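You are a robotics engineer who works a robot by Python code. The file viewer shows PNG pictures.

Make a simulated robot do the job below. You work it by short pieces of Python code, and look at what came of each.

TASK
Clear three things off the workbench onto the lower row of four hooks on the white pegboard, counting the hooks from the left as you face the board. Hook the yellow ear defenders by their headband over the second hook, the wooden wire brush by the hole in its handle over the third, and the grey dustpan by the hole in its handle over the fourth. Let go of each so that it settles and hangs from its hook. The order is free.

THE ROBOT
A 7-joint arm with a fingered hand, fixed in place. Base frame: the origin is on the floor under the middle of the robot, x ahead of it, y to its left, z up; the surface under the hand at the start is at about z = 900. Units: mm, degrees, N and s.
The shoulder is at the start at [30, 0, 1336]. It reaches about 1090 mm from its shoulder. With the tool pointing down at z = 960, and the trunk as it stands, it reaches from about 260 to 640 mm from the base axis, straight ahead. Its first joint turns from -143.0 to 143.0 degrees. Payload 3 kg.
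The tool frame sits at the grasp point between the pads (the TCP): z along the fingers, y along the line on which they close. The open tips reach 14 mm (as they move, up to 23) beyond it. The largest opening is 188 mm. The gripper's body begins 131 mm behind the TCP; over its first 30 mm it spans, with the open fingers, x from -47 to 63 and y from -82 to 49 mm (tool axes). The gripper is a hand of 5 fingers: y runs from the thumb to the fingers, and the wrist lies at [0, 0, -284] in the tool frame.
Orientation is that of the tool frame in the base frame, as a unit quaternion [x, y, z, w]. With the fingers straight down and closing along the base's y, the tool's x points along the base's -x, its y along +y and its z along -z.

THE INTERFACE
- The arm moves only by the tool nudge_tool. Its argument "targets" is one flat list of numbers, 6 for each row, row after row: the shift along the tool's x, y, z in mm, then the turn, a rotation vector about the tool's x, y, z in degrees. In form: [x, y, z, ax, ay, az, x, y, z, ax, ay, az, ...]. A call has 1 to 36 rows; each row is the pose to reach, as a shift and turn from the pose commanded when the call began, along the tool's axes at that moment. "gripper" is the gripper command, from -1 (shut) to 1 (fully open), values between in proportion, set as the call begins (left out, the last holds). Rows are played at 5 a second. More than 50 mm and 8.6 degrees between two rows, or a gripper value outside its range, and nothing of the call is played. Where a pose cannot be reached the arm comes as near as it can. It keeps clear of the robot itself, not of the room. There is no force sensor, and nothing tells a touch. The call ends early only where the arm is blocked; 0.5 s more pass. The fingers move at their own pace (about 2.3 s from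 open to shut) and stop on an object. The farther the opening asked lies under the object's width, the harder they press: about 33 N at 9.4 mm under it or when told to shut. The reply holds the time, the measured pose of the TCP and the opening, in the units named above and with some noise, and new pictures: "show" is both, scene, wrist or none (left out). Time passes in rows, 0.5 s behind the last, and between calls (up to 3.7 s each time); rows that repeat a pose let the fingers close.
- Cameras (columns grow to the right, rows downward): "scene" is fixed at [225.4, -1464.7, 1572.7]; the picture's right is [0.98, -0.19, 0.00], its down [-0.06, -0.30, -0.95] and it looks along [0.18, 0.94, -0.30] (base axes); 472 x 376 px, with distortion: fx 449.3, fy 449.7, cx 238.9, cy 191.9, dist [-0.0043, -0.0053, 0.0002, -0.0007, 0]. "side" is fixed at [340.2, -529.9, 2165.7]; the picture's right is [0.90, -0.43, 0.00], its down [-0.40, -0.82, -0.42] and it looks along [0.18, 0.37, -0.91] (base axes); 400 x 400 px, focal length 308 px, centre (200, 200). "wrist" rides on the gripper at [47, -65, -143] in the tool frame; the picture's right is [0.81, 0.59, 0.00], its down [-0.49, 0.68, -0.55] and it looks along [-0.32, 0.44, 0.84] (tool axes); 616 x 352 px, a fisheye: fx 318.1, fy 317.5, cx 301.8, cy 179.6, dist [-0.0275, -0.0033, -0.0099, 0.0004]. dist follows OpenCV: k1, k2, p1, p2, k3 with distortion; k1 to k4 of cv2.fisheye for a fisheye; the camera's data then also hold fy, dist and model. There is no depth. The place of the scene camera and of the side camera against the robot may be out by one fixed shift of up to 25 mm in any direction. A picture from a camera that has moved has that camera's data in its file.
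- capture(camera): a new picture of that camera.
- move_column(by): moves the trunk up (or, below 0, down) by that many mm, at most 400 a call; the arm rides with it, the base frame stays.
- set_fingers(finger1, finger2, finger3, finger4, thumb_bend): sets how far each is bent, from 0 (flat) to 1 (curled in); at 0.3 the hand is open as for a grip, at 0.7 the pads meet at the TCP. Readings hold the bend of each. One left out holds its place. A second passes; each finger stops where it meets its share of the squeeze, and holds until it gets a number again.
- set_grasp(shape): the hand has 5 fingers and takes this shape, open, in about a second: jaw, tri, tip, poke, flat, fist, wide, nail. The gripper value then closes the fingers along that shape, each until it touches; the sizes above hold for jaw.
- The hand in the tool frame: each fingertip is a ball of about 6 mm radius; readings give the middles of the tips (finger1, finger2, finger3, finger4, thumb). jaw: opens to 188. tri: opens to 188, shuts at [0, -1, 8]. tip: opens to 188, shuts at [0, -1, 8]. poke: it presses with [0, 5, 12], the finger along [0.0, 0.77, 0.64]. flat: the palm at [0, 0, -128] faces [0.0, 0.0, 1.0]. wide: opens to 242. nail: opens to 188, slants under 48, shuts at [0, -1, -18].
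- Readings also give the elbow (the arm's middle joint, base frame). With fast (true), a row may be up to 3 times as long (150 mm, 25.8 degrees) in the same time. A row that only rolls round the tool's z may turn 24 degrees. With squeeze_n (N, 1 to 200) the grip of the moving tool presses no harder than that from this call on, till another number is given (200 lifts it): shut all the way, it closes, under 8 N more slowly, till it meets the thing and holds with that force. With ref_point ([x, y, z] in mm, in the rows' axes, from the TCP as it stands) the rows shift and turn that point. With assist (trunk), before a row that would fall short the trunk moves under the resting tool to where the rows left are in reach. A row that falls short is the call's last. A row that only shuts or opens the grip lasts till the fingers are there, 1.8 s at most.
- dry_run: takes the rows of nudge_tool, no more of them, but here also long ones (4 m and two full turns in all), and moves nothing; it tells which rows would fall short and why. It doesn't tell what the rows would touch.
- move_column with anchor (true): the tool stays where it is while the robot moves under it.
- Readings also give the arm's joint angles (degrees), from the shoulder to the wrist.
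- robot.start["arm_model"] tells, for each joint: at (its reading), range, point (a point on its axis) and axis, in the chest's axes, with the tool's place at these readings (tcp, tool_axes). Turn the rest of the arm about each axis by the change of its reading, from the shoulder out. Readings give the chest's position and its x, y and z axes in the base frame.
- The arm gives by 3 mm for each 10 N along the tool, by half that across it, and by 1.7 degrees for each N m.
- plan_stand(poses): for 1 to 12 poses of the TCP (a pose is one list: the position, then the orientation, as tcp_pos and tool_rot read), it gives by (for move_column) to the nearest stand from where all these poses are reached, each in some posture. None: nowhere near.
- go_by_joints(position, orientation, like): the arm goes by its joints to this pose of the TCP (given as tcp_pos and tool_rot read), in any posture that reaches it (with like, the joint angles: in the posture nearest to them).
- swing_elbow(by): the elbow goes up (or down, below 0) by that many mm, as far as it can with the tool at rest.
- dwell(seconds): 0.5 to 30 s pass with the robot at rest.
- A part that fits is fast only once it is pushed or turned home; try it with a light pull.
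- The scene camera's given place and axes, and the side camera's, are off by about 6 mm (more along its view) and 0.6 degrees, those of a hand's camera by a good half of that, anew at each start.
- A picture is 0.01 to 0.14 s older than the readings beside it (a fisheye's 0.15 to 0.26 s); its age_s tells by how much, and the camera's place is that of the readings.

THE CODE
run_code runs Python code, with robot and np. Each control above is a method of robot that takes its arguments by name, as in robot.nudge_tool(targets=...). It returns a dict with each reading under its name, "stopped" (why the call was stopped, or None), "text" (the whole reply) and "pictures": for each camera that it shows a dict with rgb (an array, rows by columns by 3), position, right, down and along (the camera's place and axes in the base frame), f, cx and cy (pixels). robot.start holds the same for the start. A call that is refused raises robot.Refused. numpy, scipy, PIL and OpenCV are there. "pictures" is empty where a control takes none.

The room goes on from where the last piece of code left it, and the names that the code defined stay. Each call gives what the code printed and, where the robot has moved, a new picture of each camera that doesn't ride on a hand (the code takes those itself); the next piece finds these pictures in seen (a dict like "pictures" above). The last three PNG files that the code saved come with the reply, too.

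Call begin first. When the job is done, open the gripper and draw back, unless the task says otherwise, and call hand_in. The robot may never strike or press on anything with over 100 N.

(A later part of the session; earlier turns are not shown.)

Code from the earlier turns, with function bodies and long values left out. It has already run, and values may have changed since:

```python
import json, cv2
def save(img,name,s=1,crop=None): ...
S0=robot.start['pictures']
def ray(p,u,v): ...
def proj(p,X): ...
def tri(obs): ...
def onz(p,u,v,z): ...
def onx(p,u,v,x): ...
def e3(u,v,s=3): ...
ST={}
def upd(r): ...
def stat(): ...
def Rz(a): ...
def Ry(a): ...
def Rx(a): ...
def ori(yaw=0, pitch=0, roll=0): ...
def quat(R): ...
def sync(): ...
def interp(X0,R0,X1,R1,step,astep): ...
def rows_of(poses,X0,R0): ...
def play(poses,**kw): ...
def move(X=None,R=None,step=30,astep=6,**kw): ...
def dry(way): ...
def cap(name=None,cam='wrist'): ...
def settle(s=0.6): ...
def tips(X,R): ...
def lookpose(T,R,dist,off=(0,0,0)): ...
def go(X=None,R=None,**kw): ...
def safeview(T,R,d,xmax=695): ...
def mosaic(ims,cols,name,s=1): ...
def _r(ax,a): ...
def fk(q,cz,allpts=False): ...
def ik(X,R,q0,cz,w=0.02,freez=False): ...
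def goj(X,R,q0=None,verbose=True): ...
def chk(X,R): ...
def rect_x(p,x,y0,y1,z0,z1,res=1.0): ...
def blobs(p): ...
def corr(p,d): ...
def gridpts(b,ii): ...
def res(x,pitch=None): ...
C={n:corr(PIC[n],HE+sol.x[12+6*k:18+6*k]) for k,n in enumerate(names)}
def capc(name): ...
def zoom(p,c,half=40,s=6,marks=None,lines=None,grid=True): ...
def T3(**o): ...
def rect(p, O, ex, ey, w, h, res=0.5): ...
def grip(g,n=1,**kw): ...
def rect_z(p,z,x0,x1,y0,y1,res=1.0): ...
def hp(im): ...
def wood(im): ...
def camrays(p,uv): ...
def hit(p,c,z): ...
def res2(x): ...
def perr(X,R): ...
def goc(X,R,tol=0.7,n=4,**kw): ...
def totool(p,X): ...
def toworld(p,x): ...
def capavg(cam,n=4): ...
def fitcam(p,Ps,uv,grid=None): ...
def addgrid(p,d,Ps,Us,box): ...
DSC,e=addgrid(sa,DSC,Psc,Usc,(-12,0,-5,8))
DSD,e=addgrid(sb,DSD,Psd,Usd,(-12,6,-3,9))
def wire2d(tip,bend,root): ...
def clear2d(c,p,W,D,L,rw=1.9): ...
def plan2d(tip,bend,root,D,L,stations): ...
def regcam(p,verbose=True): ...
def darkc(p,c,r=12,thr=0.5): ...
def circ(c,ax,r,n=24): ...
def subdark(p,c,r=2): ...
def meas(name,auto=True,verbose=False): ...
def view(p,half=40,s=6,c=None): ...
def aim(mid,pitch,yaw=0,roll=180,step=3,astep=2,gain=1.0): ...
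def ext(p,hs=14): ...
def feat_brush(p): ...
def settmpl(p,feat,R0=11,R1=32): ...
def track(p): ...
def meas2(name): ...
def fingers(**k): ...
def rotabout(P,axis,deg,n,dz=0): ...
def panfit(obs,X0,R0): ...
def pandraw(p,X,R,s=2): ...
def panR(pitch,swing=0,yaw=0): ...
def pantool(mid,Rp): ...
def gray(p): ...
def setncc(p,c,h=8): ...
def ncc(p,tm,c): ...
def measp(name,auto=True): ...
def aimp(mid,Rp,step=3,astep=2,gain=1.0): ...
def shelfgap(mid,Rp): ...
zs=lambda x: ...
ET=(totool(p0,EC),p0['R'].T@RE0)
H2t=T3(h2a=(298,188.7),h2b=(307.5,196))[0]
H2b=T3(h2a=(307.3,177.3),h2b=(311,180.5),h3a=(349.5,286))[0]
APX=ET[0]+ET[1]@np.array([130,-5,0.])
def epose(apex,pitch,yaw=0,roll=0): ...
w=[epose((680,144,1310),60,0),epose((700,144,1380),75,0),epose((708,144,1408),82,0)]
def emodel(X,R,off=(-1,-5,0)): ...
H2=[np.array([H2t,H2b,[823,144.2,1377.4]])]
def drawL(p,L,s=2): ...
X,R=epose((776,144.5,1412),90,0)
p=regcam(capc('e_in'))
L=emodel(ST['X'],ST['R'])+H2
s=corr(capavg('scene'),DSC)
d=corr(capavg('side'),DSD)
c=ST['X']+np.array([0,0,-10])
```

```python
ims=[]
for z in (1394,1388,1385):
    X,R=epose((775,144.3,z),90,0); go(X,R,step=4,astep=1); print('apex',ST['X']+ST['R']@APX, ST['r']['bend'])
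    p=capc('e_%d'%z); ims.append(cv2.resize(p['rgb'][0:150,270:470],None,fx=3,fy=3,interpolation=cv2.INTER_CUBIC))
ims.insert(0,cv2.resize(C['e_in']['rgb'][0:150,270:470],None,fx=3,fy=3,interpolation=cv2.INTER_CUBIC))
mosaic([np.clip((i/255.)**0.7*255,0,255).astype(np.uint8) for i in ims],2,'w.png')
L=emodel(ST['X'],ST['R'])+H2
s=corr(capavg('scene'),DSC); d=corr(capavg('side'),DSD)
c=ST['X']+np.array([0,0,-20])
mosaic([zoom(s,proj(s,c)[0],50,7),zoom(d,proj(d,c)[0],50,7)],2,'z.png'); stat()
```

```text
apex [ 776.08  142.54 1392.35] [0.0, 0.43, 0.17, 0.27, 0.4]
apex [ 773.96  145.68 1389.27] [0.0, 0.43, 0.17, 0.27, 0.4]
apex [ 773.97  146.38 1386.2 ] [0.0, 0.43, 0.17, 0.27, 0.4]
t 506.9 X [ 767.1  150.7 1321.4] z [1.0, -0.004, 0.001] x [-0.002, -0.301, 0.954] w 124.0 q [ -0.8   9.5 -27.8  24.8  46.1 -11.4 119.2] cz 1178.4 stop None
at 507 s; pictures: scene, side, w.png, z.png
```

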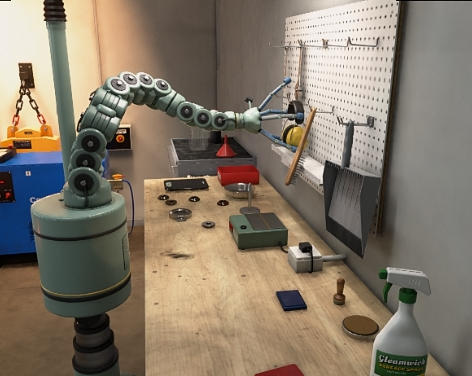

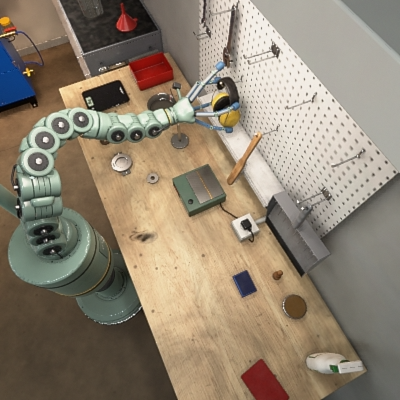

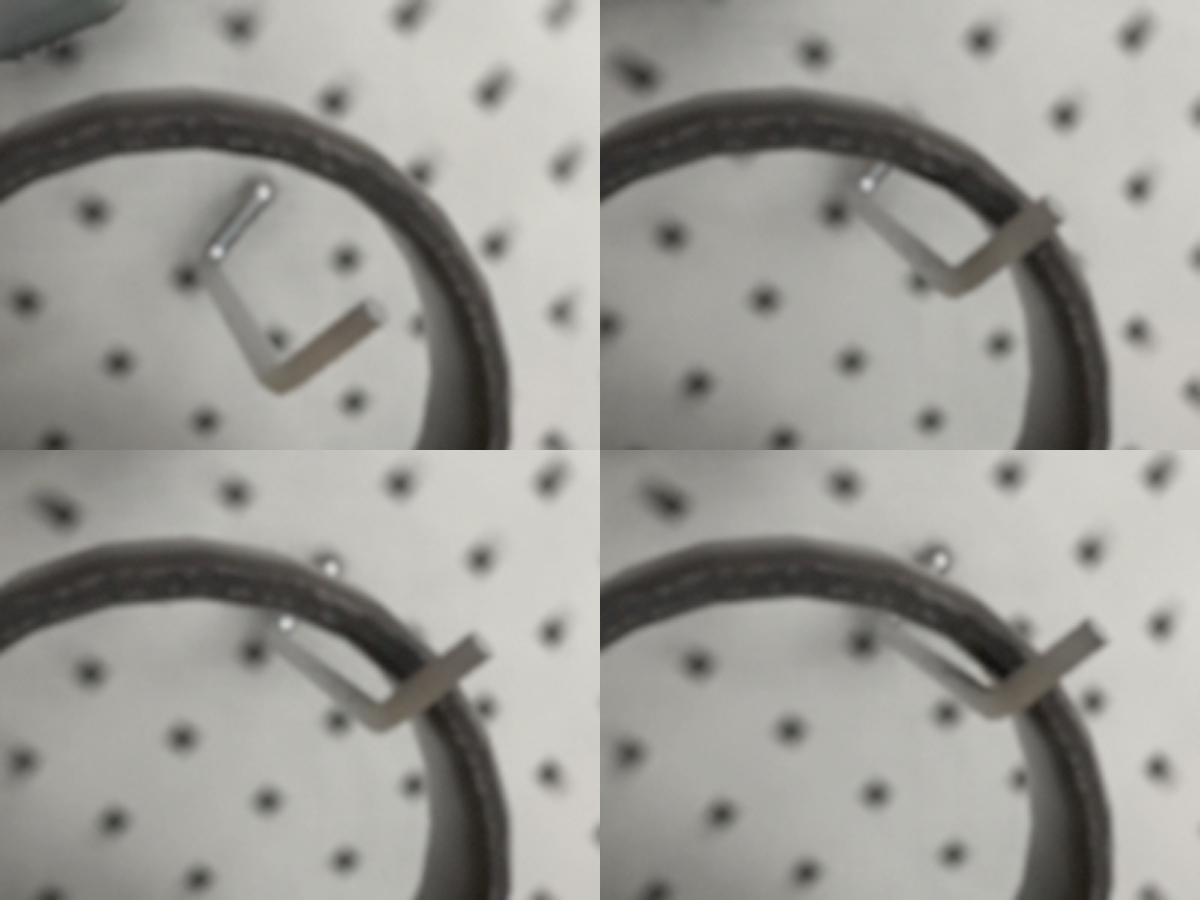

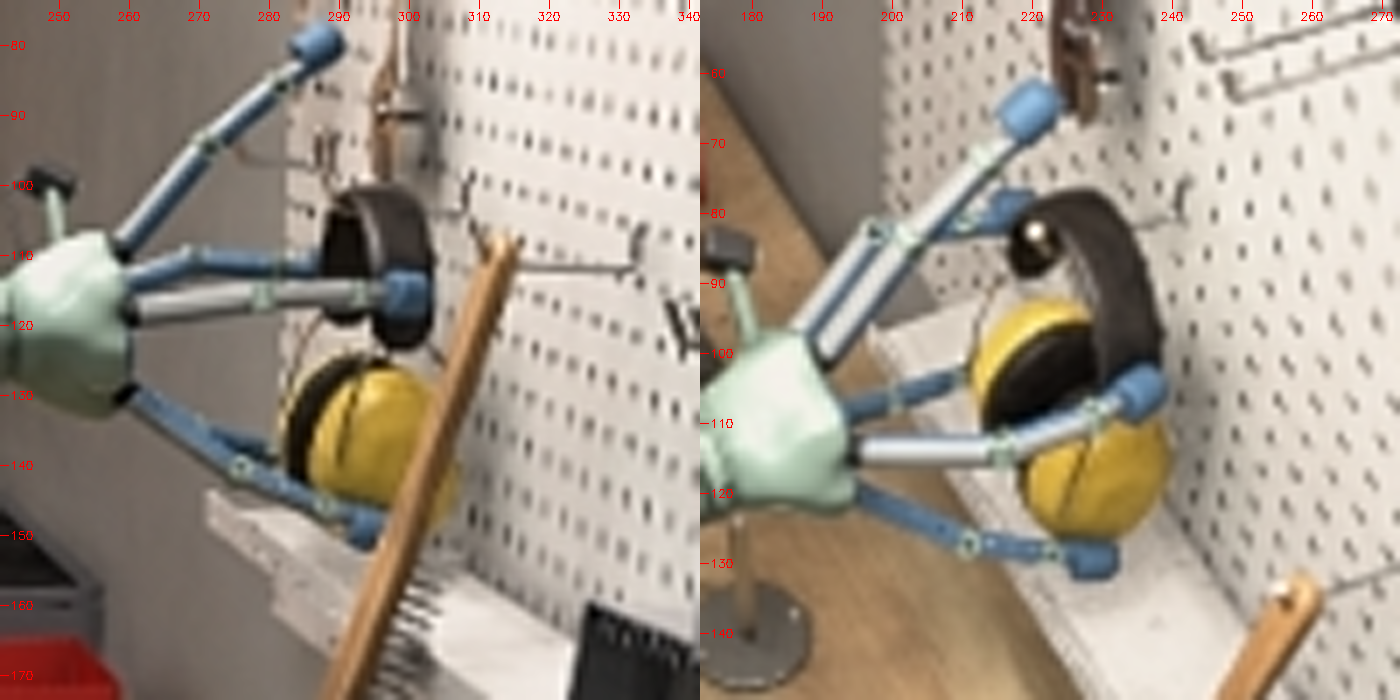

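```python
X,R=epose((775,144.3,1383),90,0); go(X,R,step=4,astep=1); print('apex',ST['X']+ST['R']@APX, ST['r']['bend'])
p1=capc('e_rest')
g=lambda i:np.clip((i/255.)**0.7*255,0,255).astype(np.uint8)
save(g(p1['rgb'][0:150,270:470]),'w.png',4)
print(tips(ST['X'],ST['R']).round())
```

```text
apex [ 775.66  144.22 1384.58] [0.0, 0.43, 0.17, 0.27, 0.4]
[[ 751.  150. 1463.]
 [ 776.   82. 1341.]
 [ 767.   78. 1223.]
 [ 775.  209. 1235.]
 [ 779.  204. 1338.]]
at 508 s; pictures: scene, side, w.png
```

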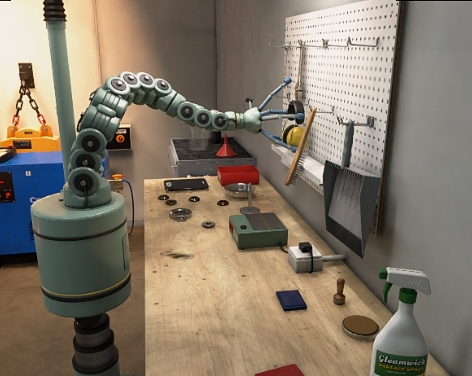

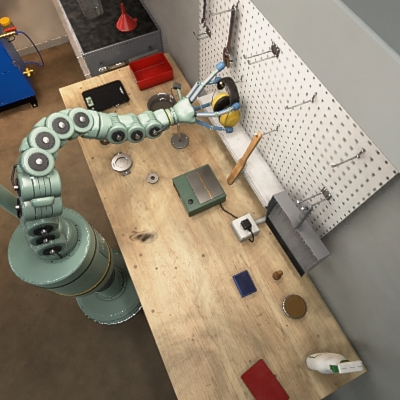

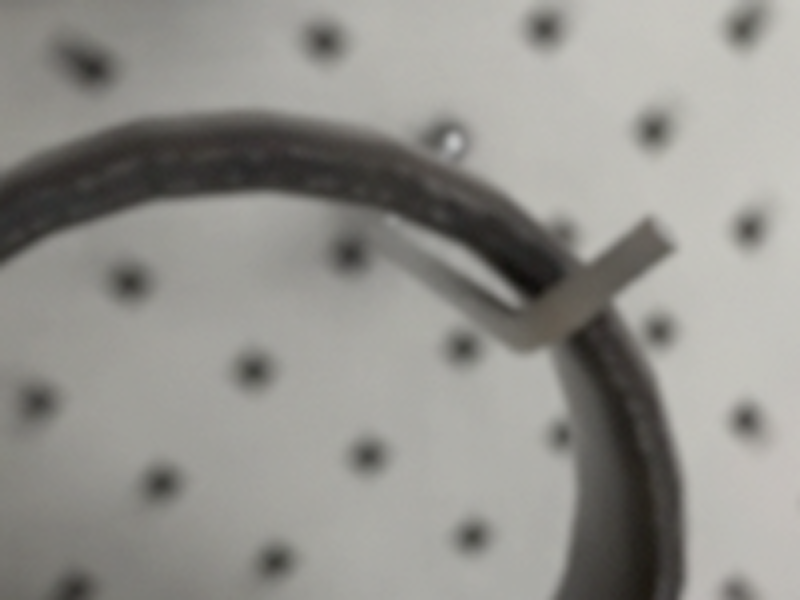

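```python
X,R=epose((775.5,144.3,1381.5),90,0); go(X,R,step=4,astep=1); print('apex',ST['X']+ST['R']@APX, ST['r']['bend'])
p2=capc('e_rest2')
save(np.hstack([g(p1['rgb'][0:150,270:470]),g(p2['rgb'][0:150,270:470])]),'w.png',3)
print(tips(ST['X'],ST['R']).round())
```

```text
apex [ 775.18  145.22 1385.66] [0.0, 0.43, 0.18, 0.26, 0.4]
[[ 751.  151. 1464.]
 [ 775.   84. 1343.]
 [ 767.   80. 1225.]
 [ 773.  212. 1235.]
 [ 778.  206. 1339.]]
at 509 s; pictures: scene, side, w.png
```

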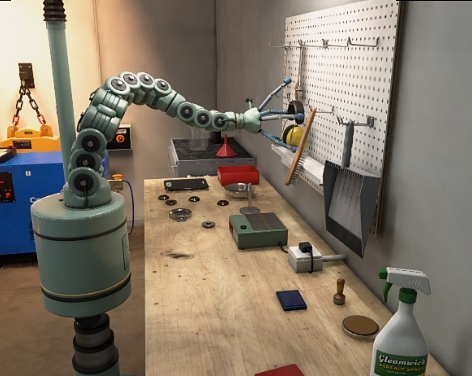

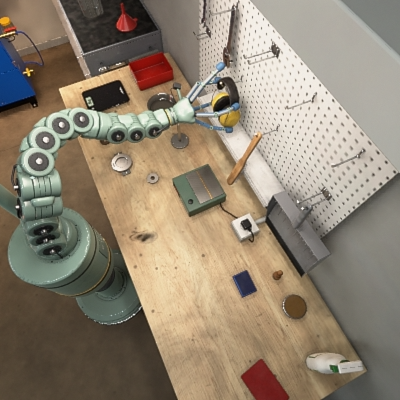

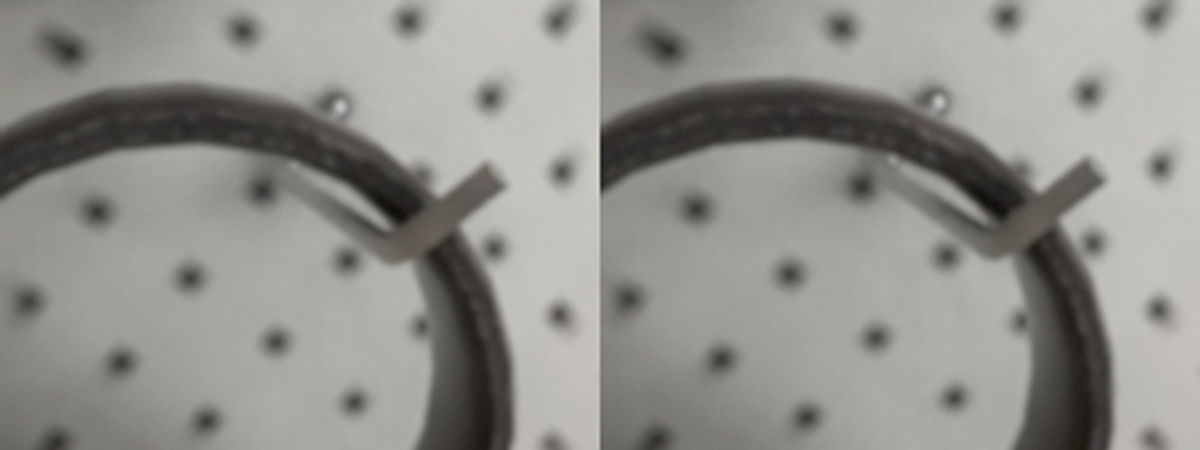

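```python
X,R=epose((775.5,144.3,1385.5),90,0); go(X,R,step=4,astep=1); print('apex',ST['X']+ST['R']@APX, ST['r']['bend'])
p=regcam(capc('e_rest3'))
SH=[np.array([[733,y,1197.] for y in np.linspace(-100,300,30)]),np.array([[775,y,1186.] for y in np.linspace(-100,300,30)]),np.array([[827,y,1186.] for y in np.linspace(-100,300,30)])]
L=emodel(ST['X'],ST['R'])+H2+SH
p['rgb']=g(p['rgb']); save(drawL(p,L),'w.png',1)
s=corr(capavg('scene',6),DSC); d=corr(capavg('side'),DSD)
c=np.array([775,144,1220.])
mosaic([zoom(s,proj(s,c)[0],30,11),zoom(s,proj(s,c)[0],30,11,lines=L)],2,'z.png'); stat()
```

```text
apex [ 775.08  145.18 1385.58] [0.0, 0.43, 0.18, 0.26, 0.4]
reg 139 [-0.87  0.84 -0.31  0.04 -0.09  0.04] med px 0.58
t 510.5 X [ 768.2  149.7 1320.8] z [1.0, -0.007, 0.0] x [-0.002, -0.303, 0.953] w 124.1 q [ -0.8   9.6 -27.5  24.8  45.4 -11.6 119.6] cz 1179.5 stop None
at 511 s; pictures: scene, side, w.png, z.png
```

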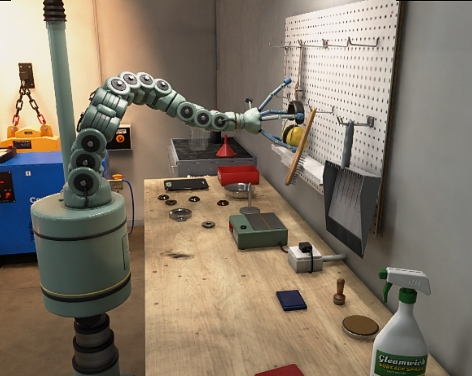

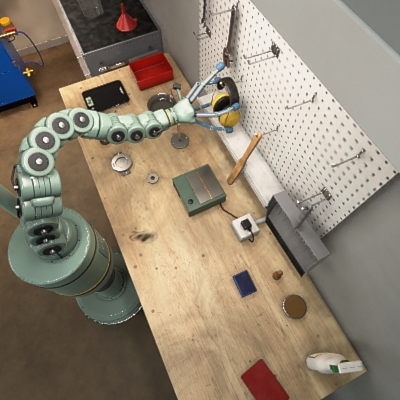

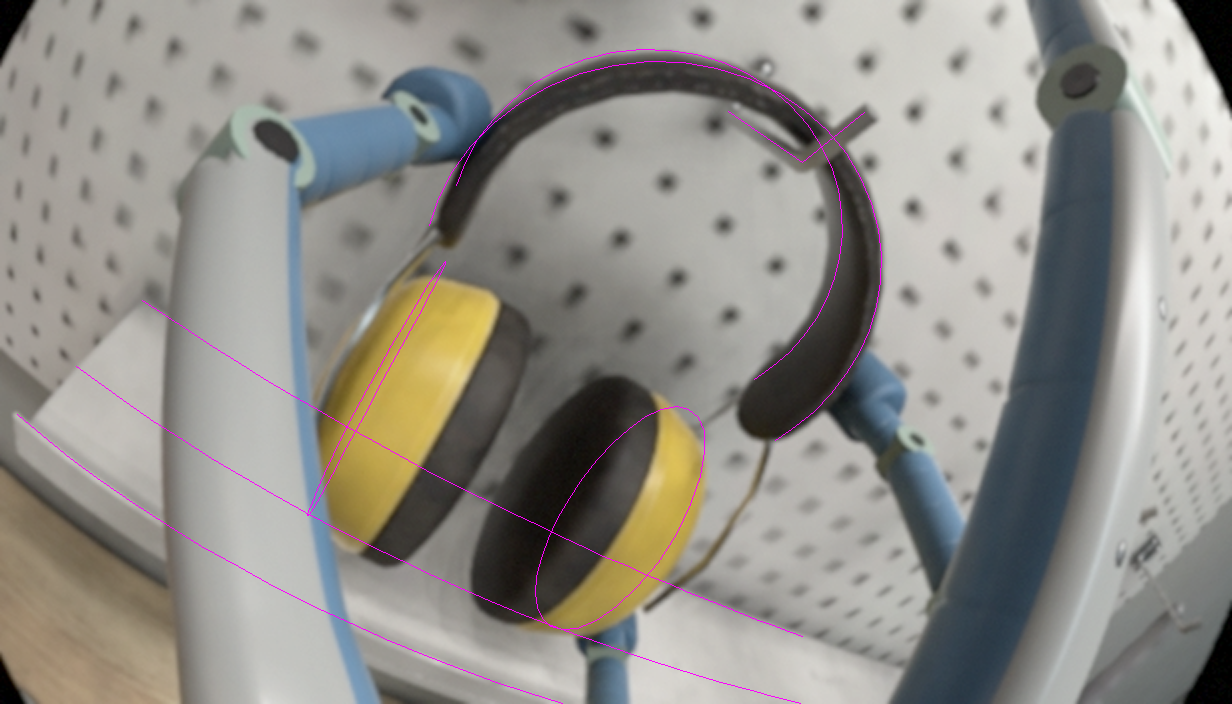

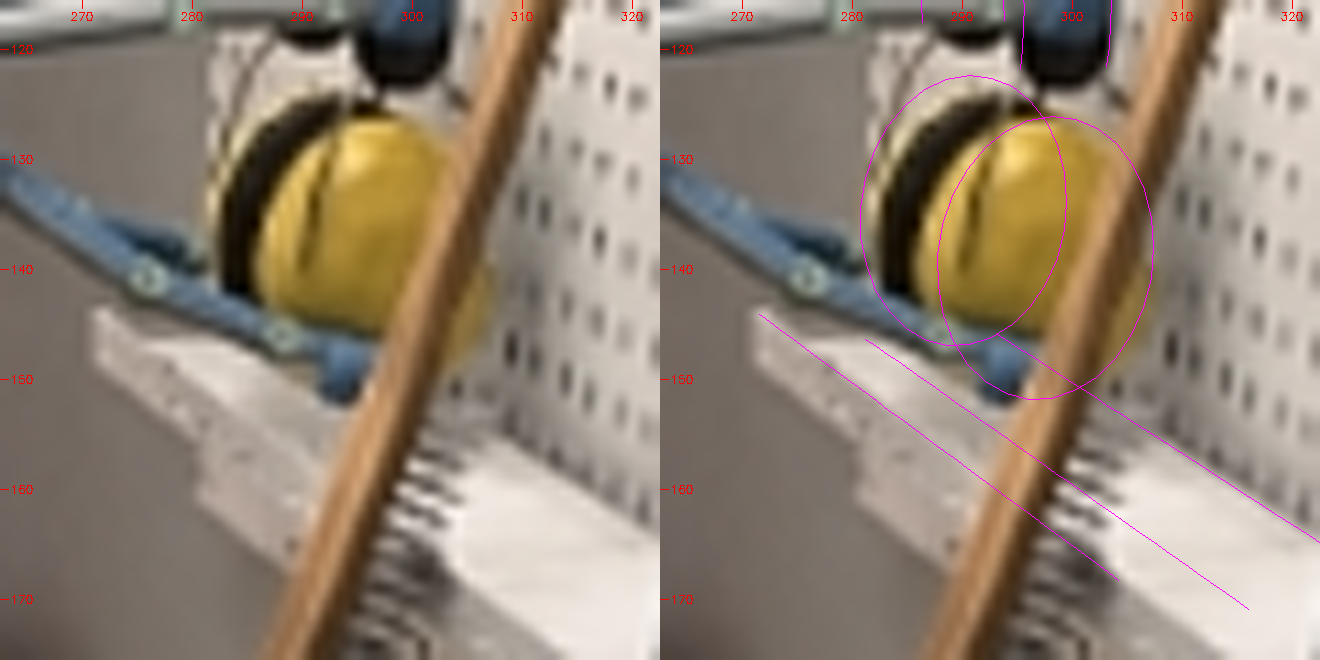

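```python
fingers(finger2=.35,thumb_bend=.32,finger3=.11,finger4=.18)
settle(1.5); print(ST['r']['bend']); print(tips(ST['X'],ST['R']).round())
p=capc('e_rel'); save(g(p['rgb']),'w.png',2)
s=corr(capavg('scene',4),DSC); d=corr(capavg('side'),DSD)
c=ST['X']+np.array([0,0,-20])
mosaic([zoom(s,proj(s,c)[0],50,7),zoom(d,proj(d,c)[0],50,7)],2,'z.png'); stat()
```

```text
[0.0, 0.35, 0.11, 0.18, 0.31]
[[ 753.  147. 1456.]
 [ 777.   62. 1341.]
 [ 762.   72. 1209.]
 [ 768.  216. 1218.]
 [ 778.  238. 1342.]]
t 513.6 X [ 769.   146.8 1313.2] z [1.0, -0.004, -0.008] x [0.006, -0.31, 0.951] w 132.2 q [ -1.    9.7 -27.4  25.   45.4 -11.7 120.1] cz 1179.2 stop None
at 514 s; pictures: scene, side, w.png, z.png
```

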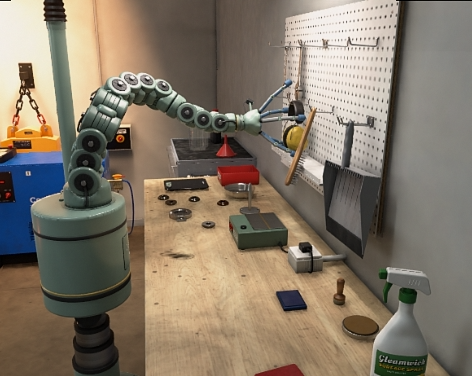

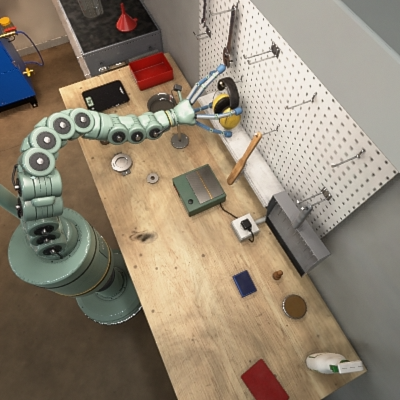

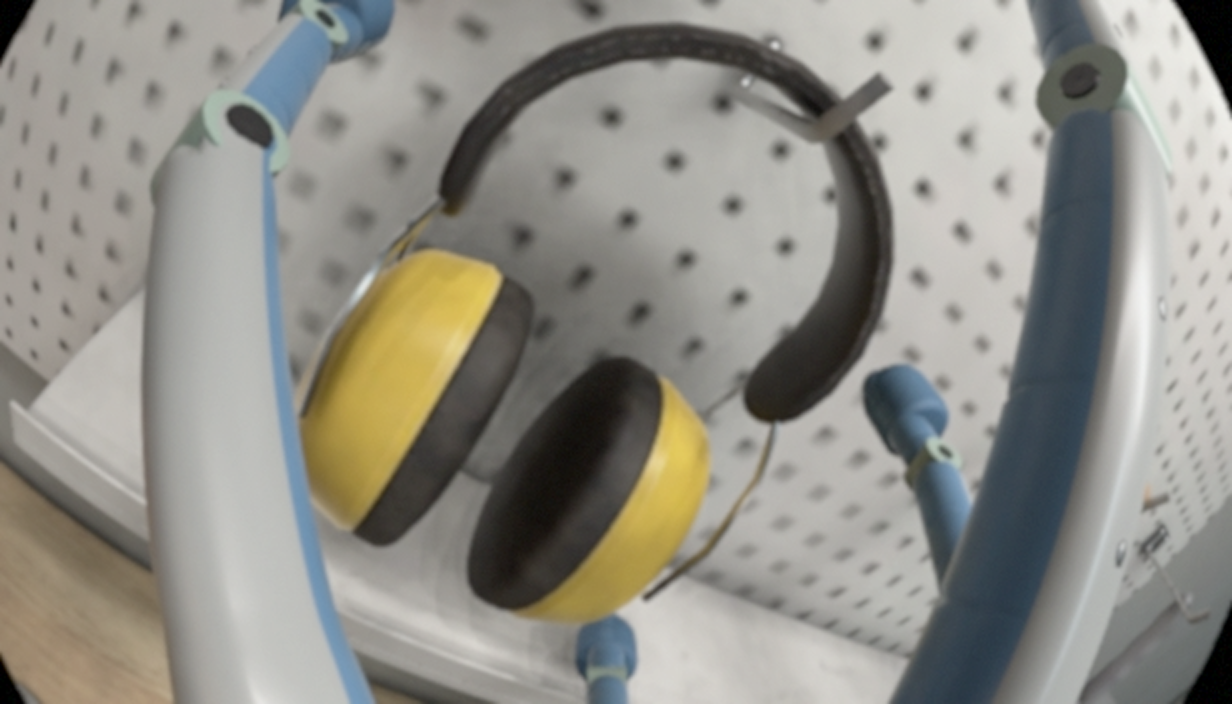

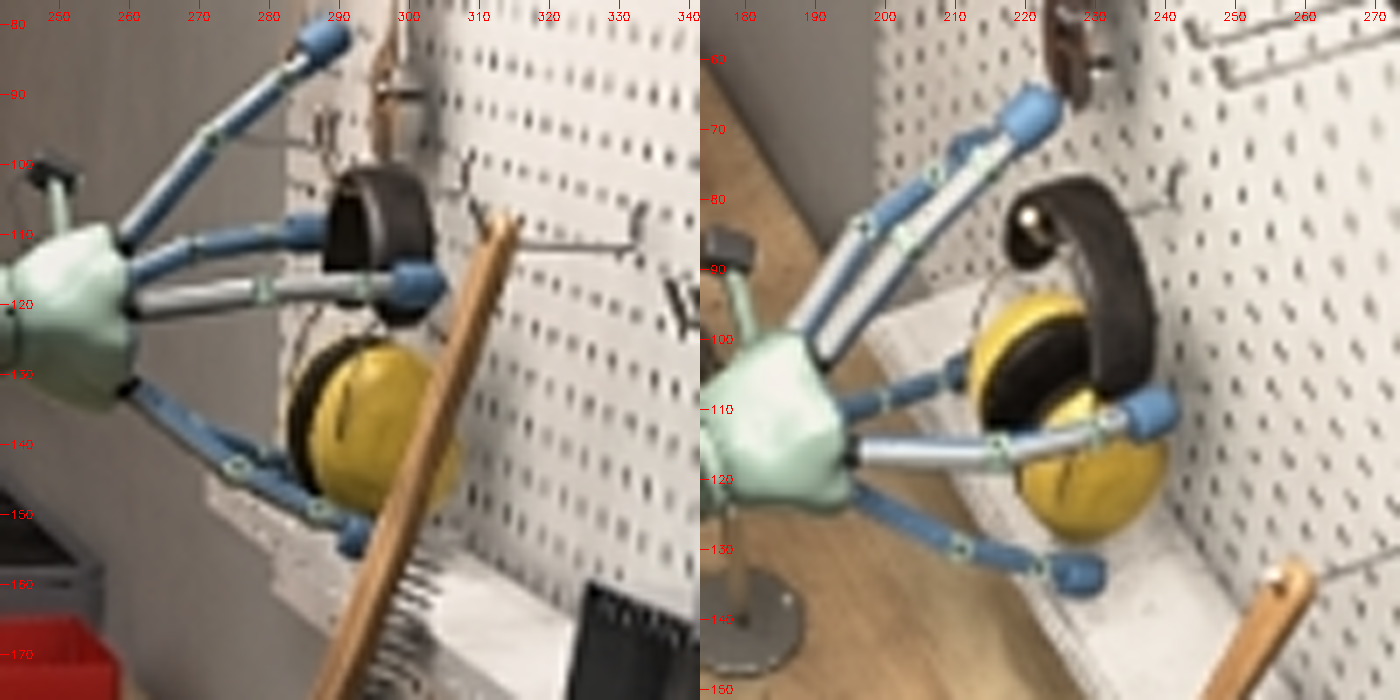

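```python
R=ST['R'].copy(); X0_=ST['X'].copy()
go(X0_+np.array([-3,1,9.]),R,step=3); stat(); print(tips(ST['X'],ST['R']).round()[2:4])
p1=capc('e_b1')
if ST['X'][2]>X0_[2]+5:
    go(X0_+np.array([-30,1,13.]),R,step=4); stat(); print(tips(ST['X'],ST['R']).round()[2:4])
    p2=capc('e_b2')
    go(X0_+np.array([-70,1,18.]),R,step=6); stat()
p3=capc('e_b3')
save(np.vstack([g(p1['rgb']),g(p3['rgb'])]),'w.png',1.6)
```

```text
t 515.8 X [ 765.4  145.8 1321.9] z [1.0, -0.004, -0.008] x [0.006, -0.31, 0.951] w 132.2 q [ -1.2   9.3 -27.2  25.   44.8 -11.3 120.2] cz 1179.2 stop None
[[ 758.   71. 1218.]
 [ 764.  215. 1226.]]
t 518.9 X [ 738.6  149.9 1325.6] z [1.0, -0.007, -0.008] x [0.006, -0.31, 0.951] w 132.2 q [ -5.8   8.1 -28.   27.1  43.6 -11.6 125.7] cz 1179.7 stop None
[[ 731.   75. 1221.]
 [ 738.  219. 1230.]]
t 521.6 X [ 702.5  146.1 1332.9] z [1.0, -0.007, -0.007] x [0.004, -0.31, 0.951] w 132.2 q [-13.8   6.5 -26.5  30.2  40.7 -12.7 129.5] cz 1179.7 stop None
at 522 s; pictures: scene, side, w.png
```

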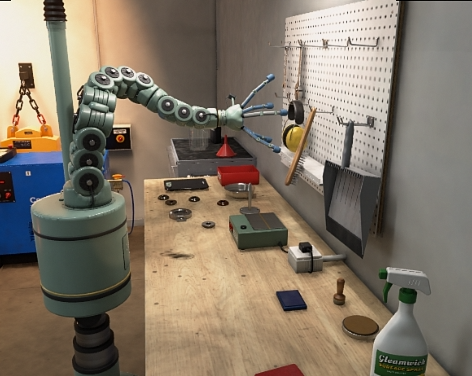

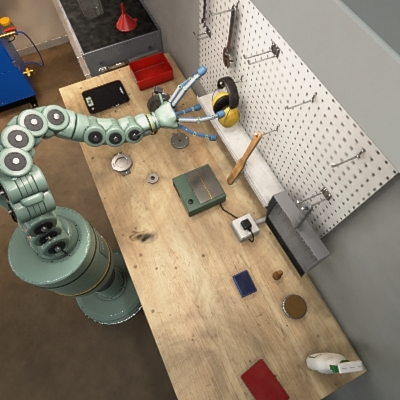

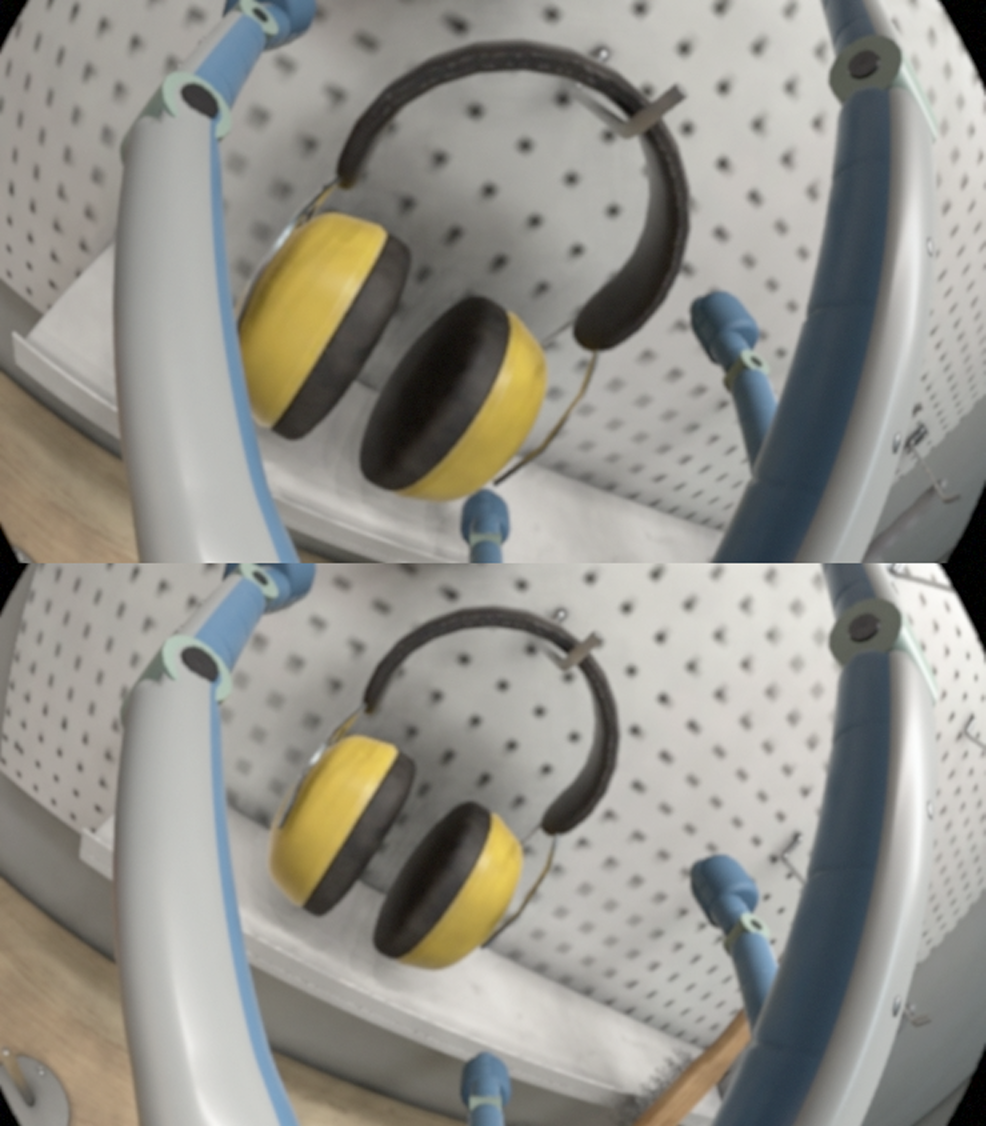

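```python
way=[epose((695,144,1385),75,0),epose((670,144,1320),60,0),epose((620,144,1250),40,0)]
sync(); r=dry(way)
if r['text'].startswith('every'):
    for X,R in way:
        if not go(X,R,step=14,astep=3): break
    stat()
    sync(); upd(robot.nudge_tool(targets=[0]*6*4,gripper=1)); settle(5); stat()
s=corr(capavg('scene',6),DSC); d=corr(capavg('side',6),DSD)
save(np.hstack([S0['scene']['rgb'],s['rgb']]),'s.png',1.7)
save(np.hstack([S0['side']['rgb'],d['rgb']]),'d.png',2)
```

```text
every row is in reach
fingertips at the last pose, as now bent (base frame): [[662.0, 150.0, 1318.0], [590.0, 65.0, 1225.0], [480.0, 74.0, 1152.0], [490.0, 218.0, 1152.0], [591.0, 241.0, 1226.0]]
t 528.2 X [ 565.9  146.5 1214.4] z [0.64, -0.001, -0.769] x [0.732, -0.304, 0.609] w 132.2 q [-14.3   2.5 -13.2  26.4  19.1   9.8 121. ] cz 1179.6 stop None
t 534.1 X [ 565.9  146.6 1214.5] z [0.64, -0.001, -0.769] x [0.732, -0.304, 0.609] w 187.8 q [-14.3   2.5 -13.2  26.4  19.1   9.8 121. ] cz 1179.6 stop None
at 534 s; pictures: scene, side, s.png, d.png
```

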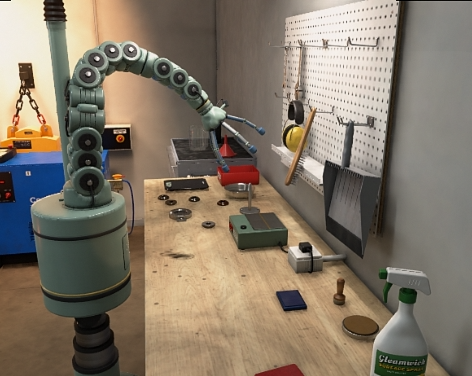

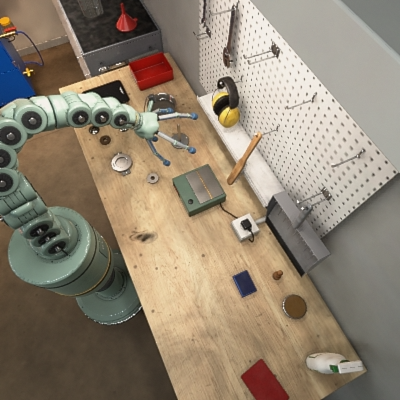

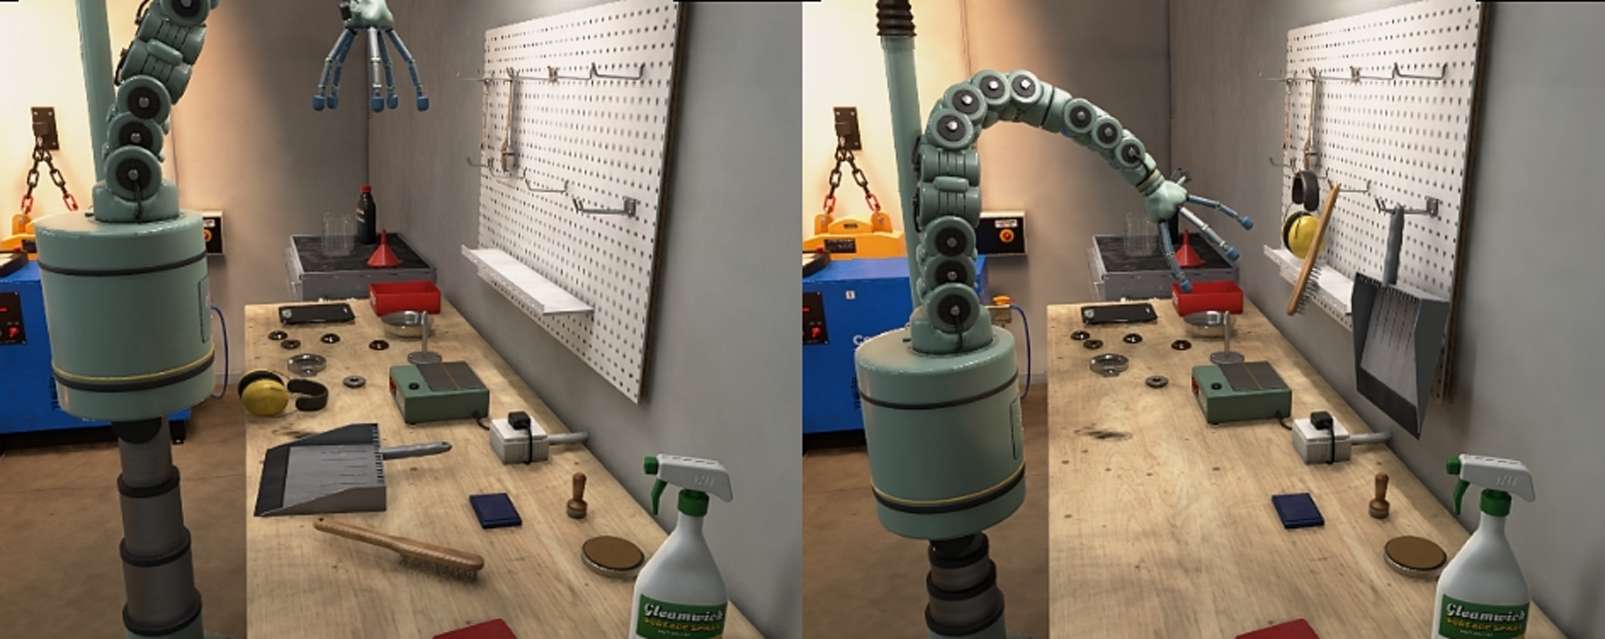

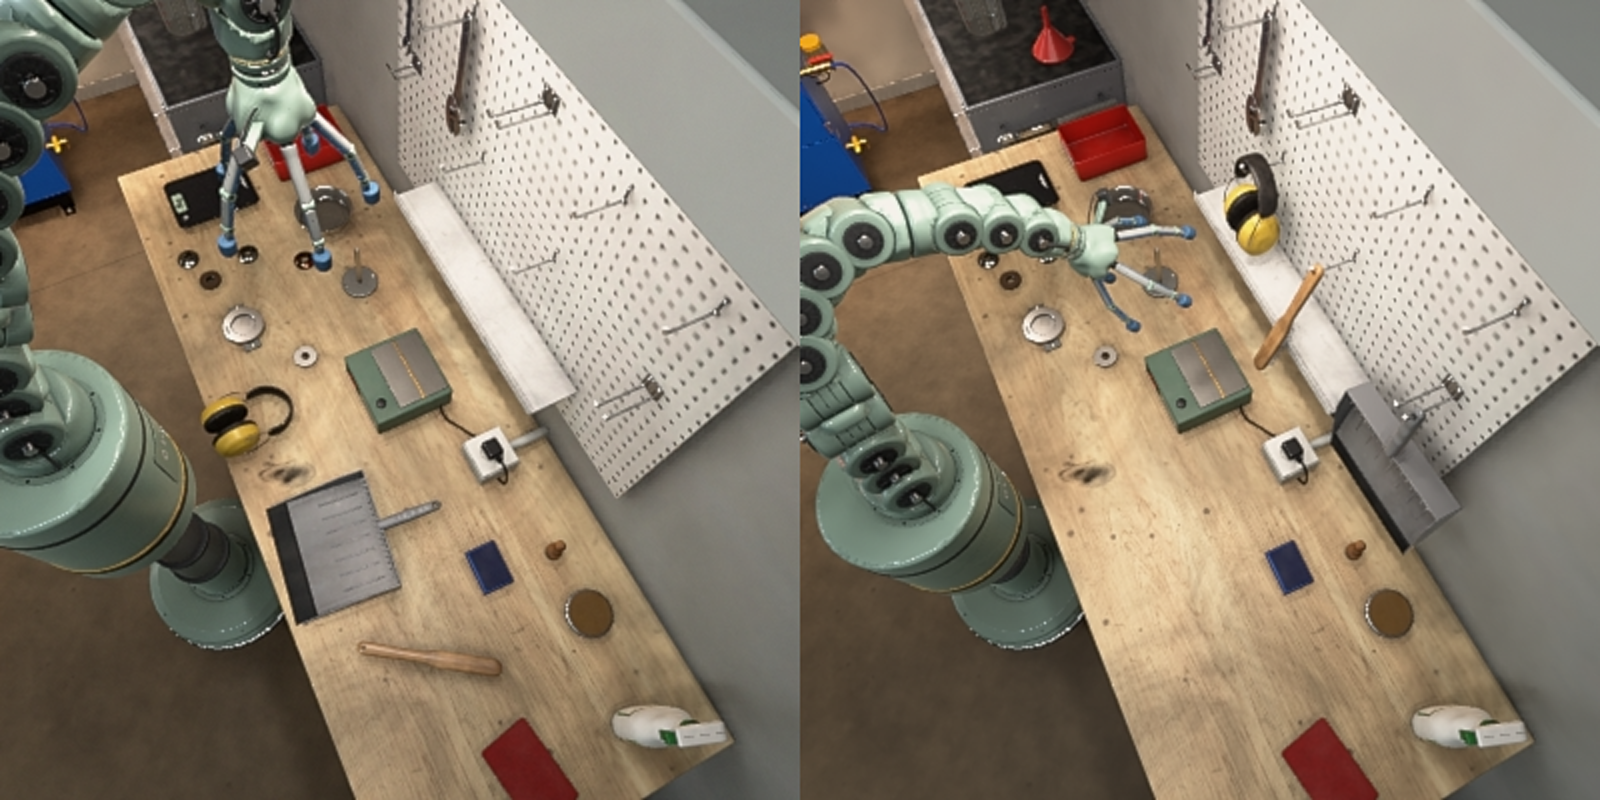

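```python
X,R=epose((520,144,1200),15,5)
if chk(X,R): go(X,R,step=14,astep=3)
stat()
s1=corr(capavg('scene',6),DSC); d1=corr(capavg('side',6),DSD)
settle(15)
s2=corr(capavg('scene',6),DSC); d2=corr(capavg('side',6),DSD)
for a,b,box in ((s1,s2,(270,80,400,270)),(d1,d2,(200,65,340,285))):
    A=a['rgb'][box[1]:box[3],box[0]:box[2]].astype(float);B=b['rgb'][box[1]:box[3],box[0]:box[2]].astype(float)
    B*=A.mean()/B.mean(); print('diff mean/max',np.abs(A-B).mean().round(2),cv2.blur(np.abs(A-B).mean(2),(3,3)).max().round(1))
save(s2['rgb'],'s.png',5,crop=(260,30,400,270)); save(d2['rgb'],'d.png',5,crop=(185,20,345,285))
```

```text
t 536.9 X [ 455.   143.7 1187.9] z [0.26, 0.021, -0.965] x [0.942, -0.223, 0.249] w 187.8 q [-12.6   2.6  -9.3  23.7  17.   21.  114.5] cz 1179.6 stop None
diff mean/max 0.63 4.6
diff mean/max 0.41 0.9
at 552 s; pictures: scene, side, s.png, d.png
```

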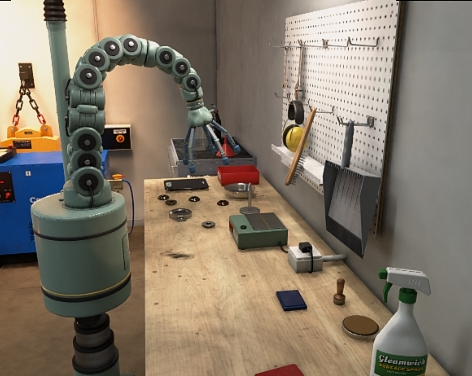

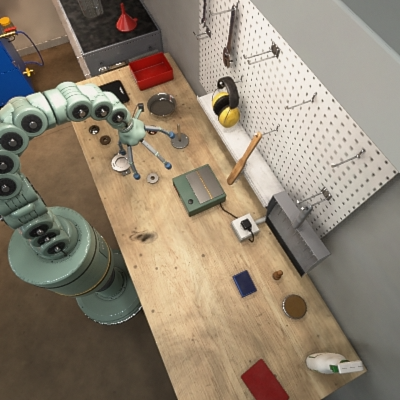

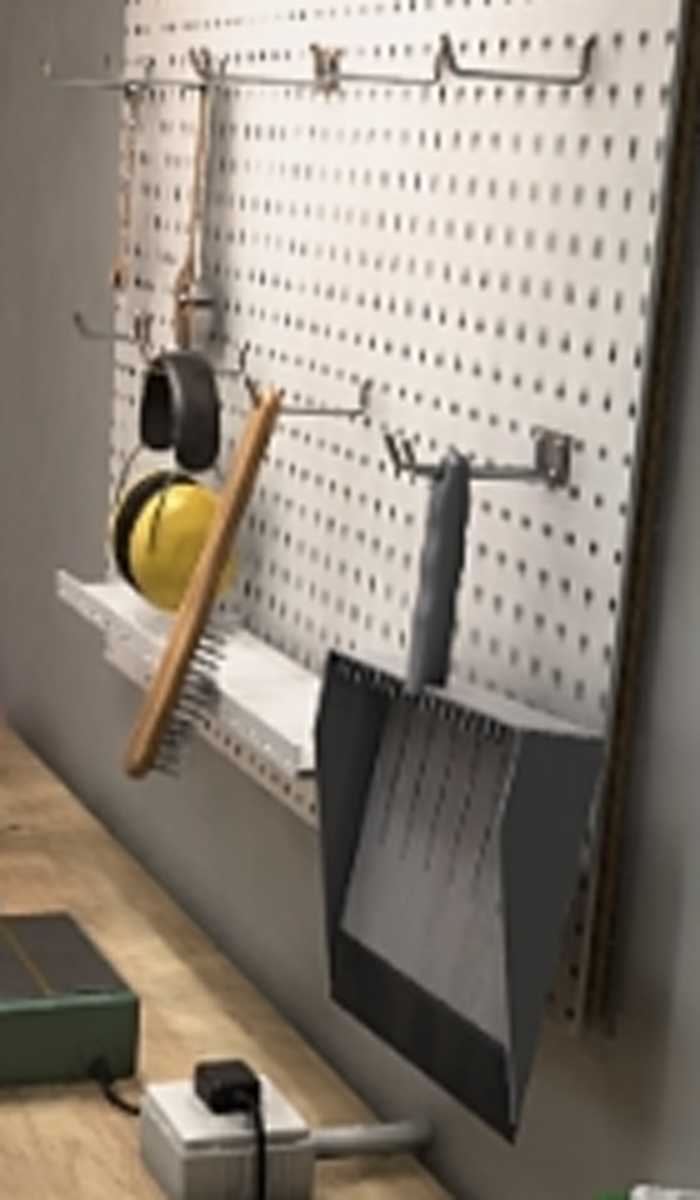

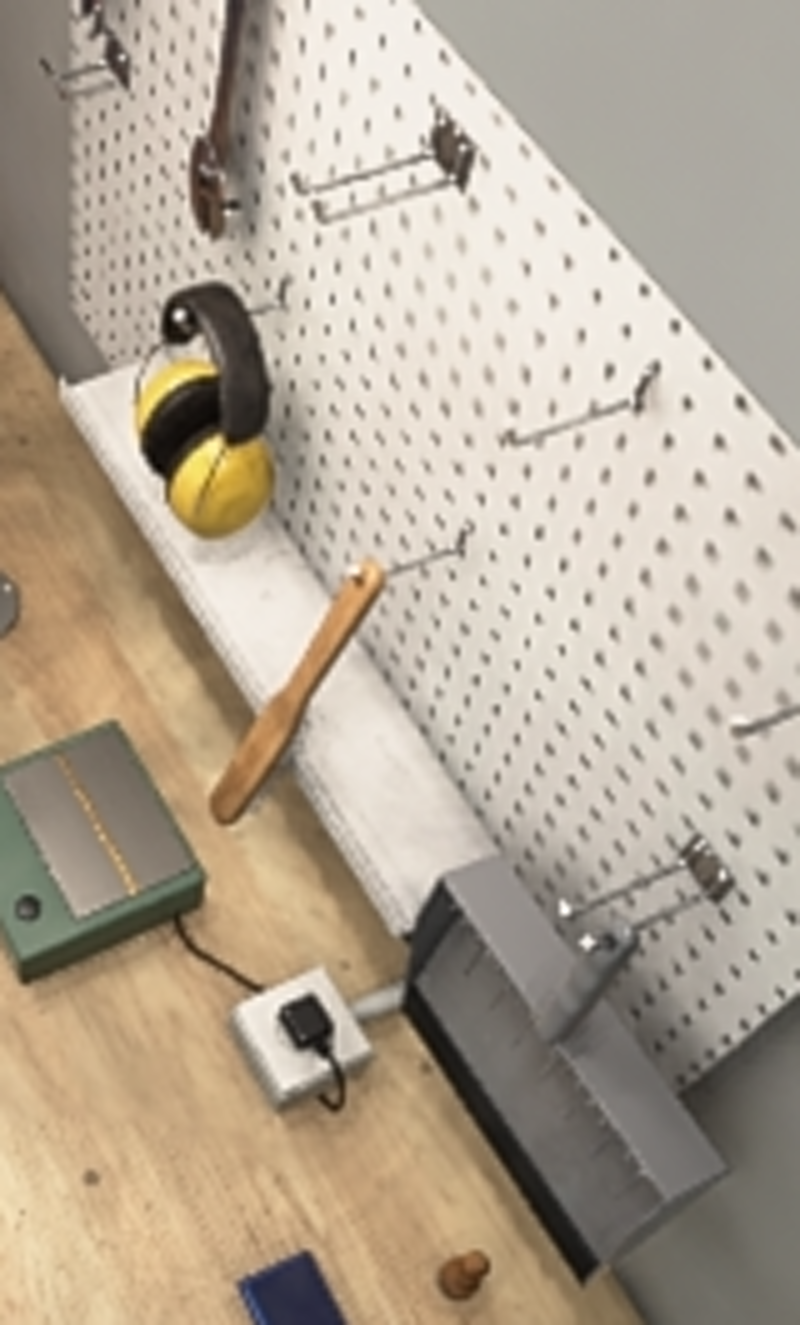

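Request:
hand_in()

```text
Handed in.
```

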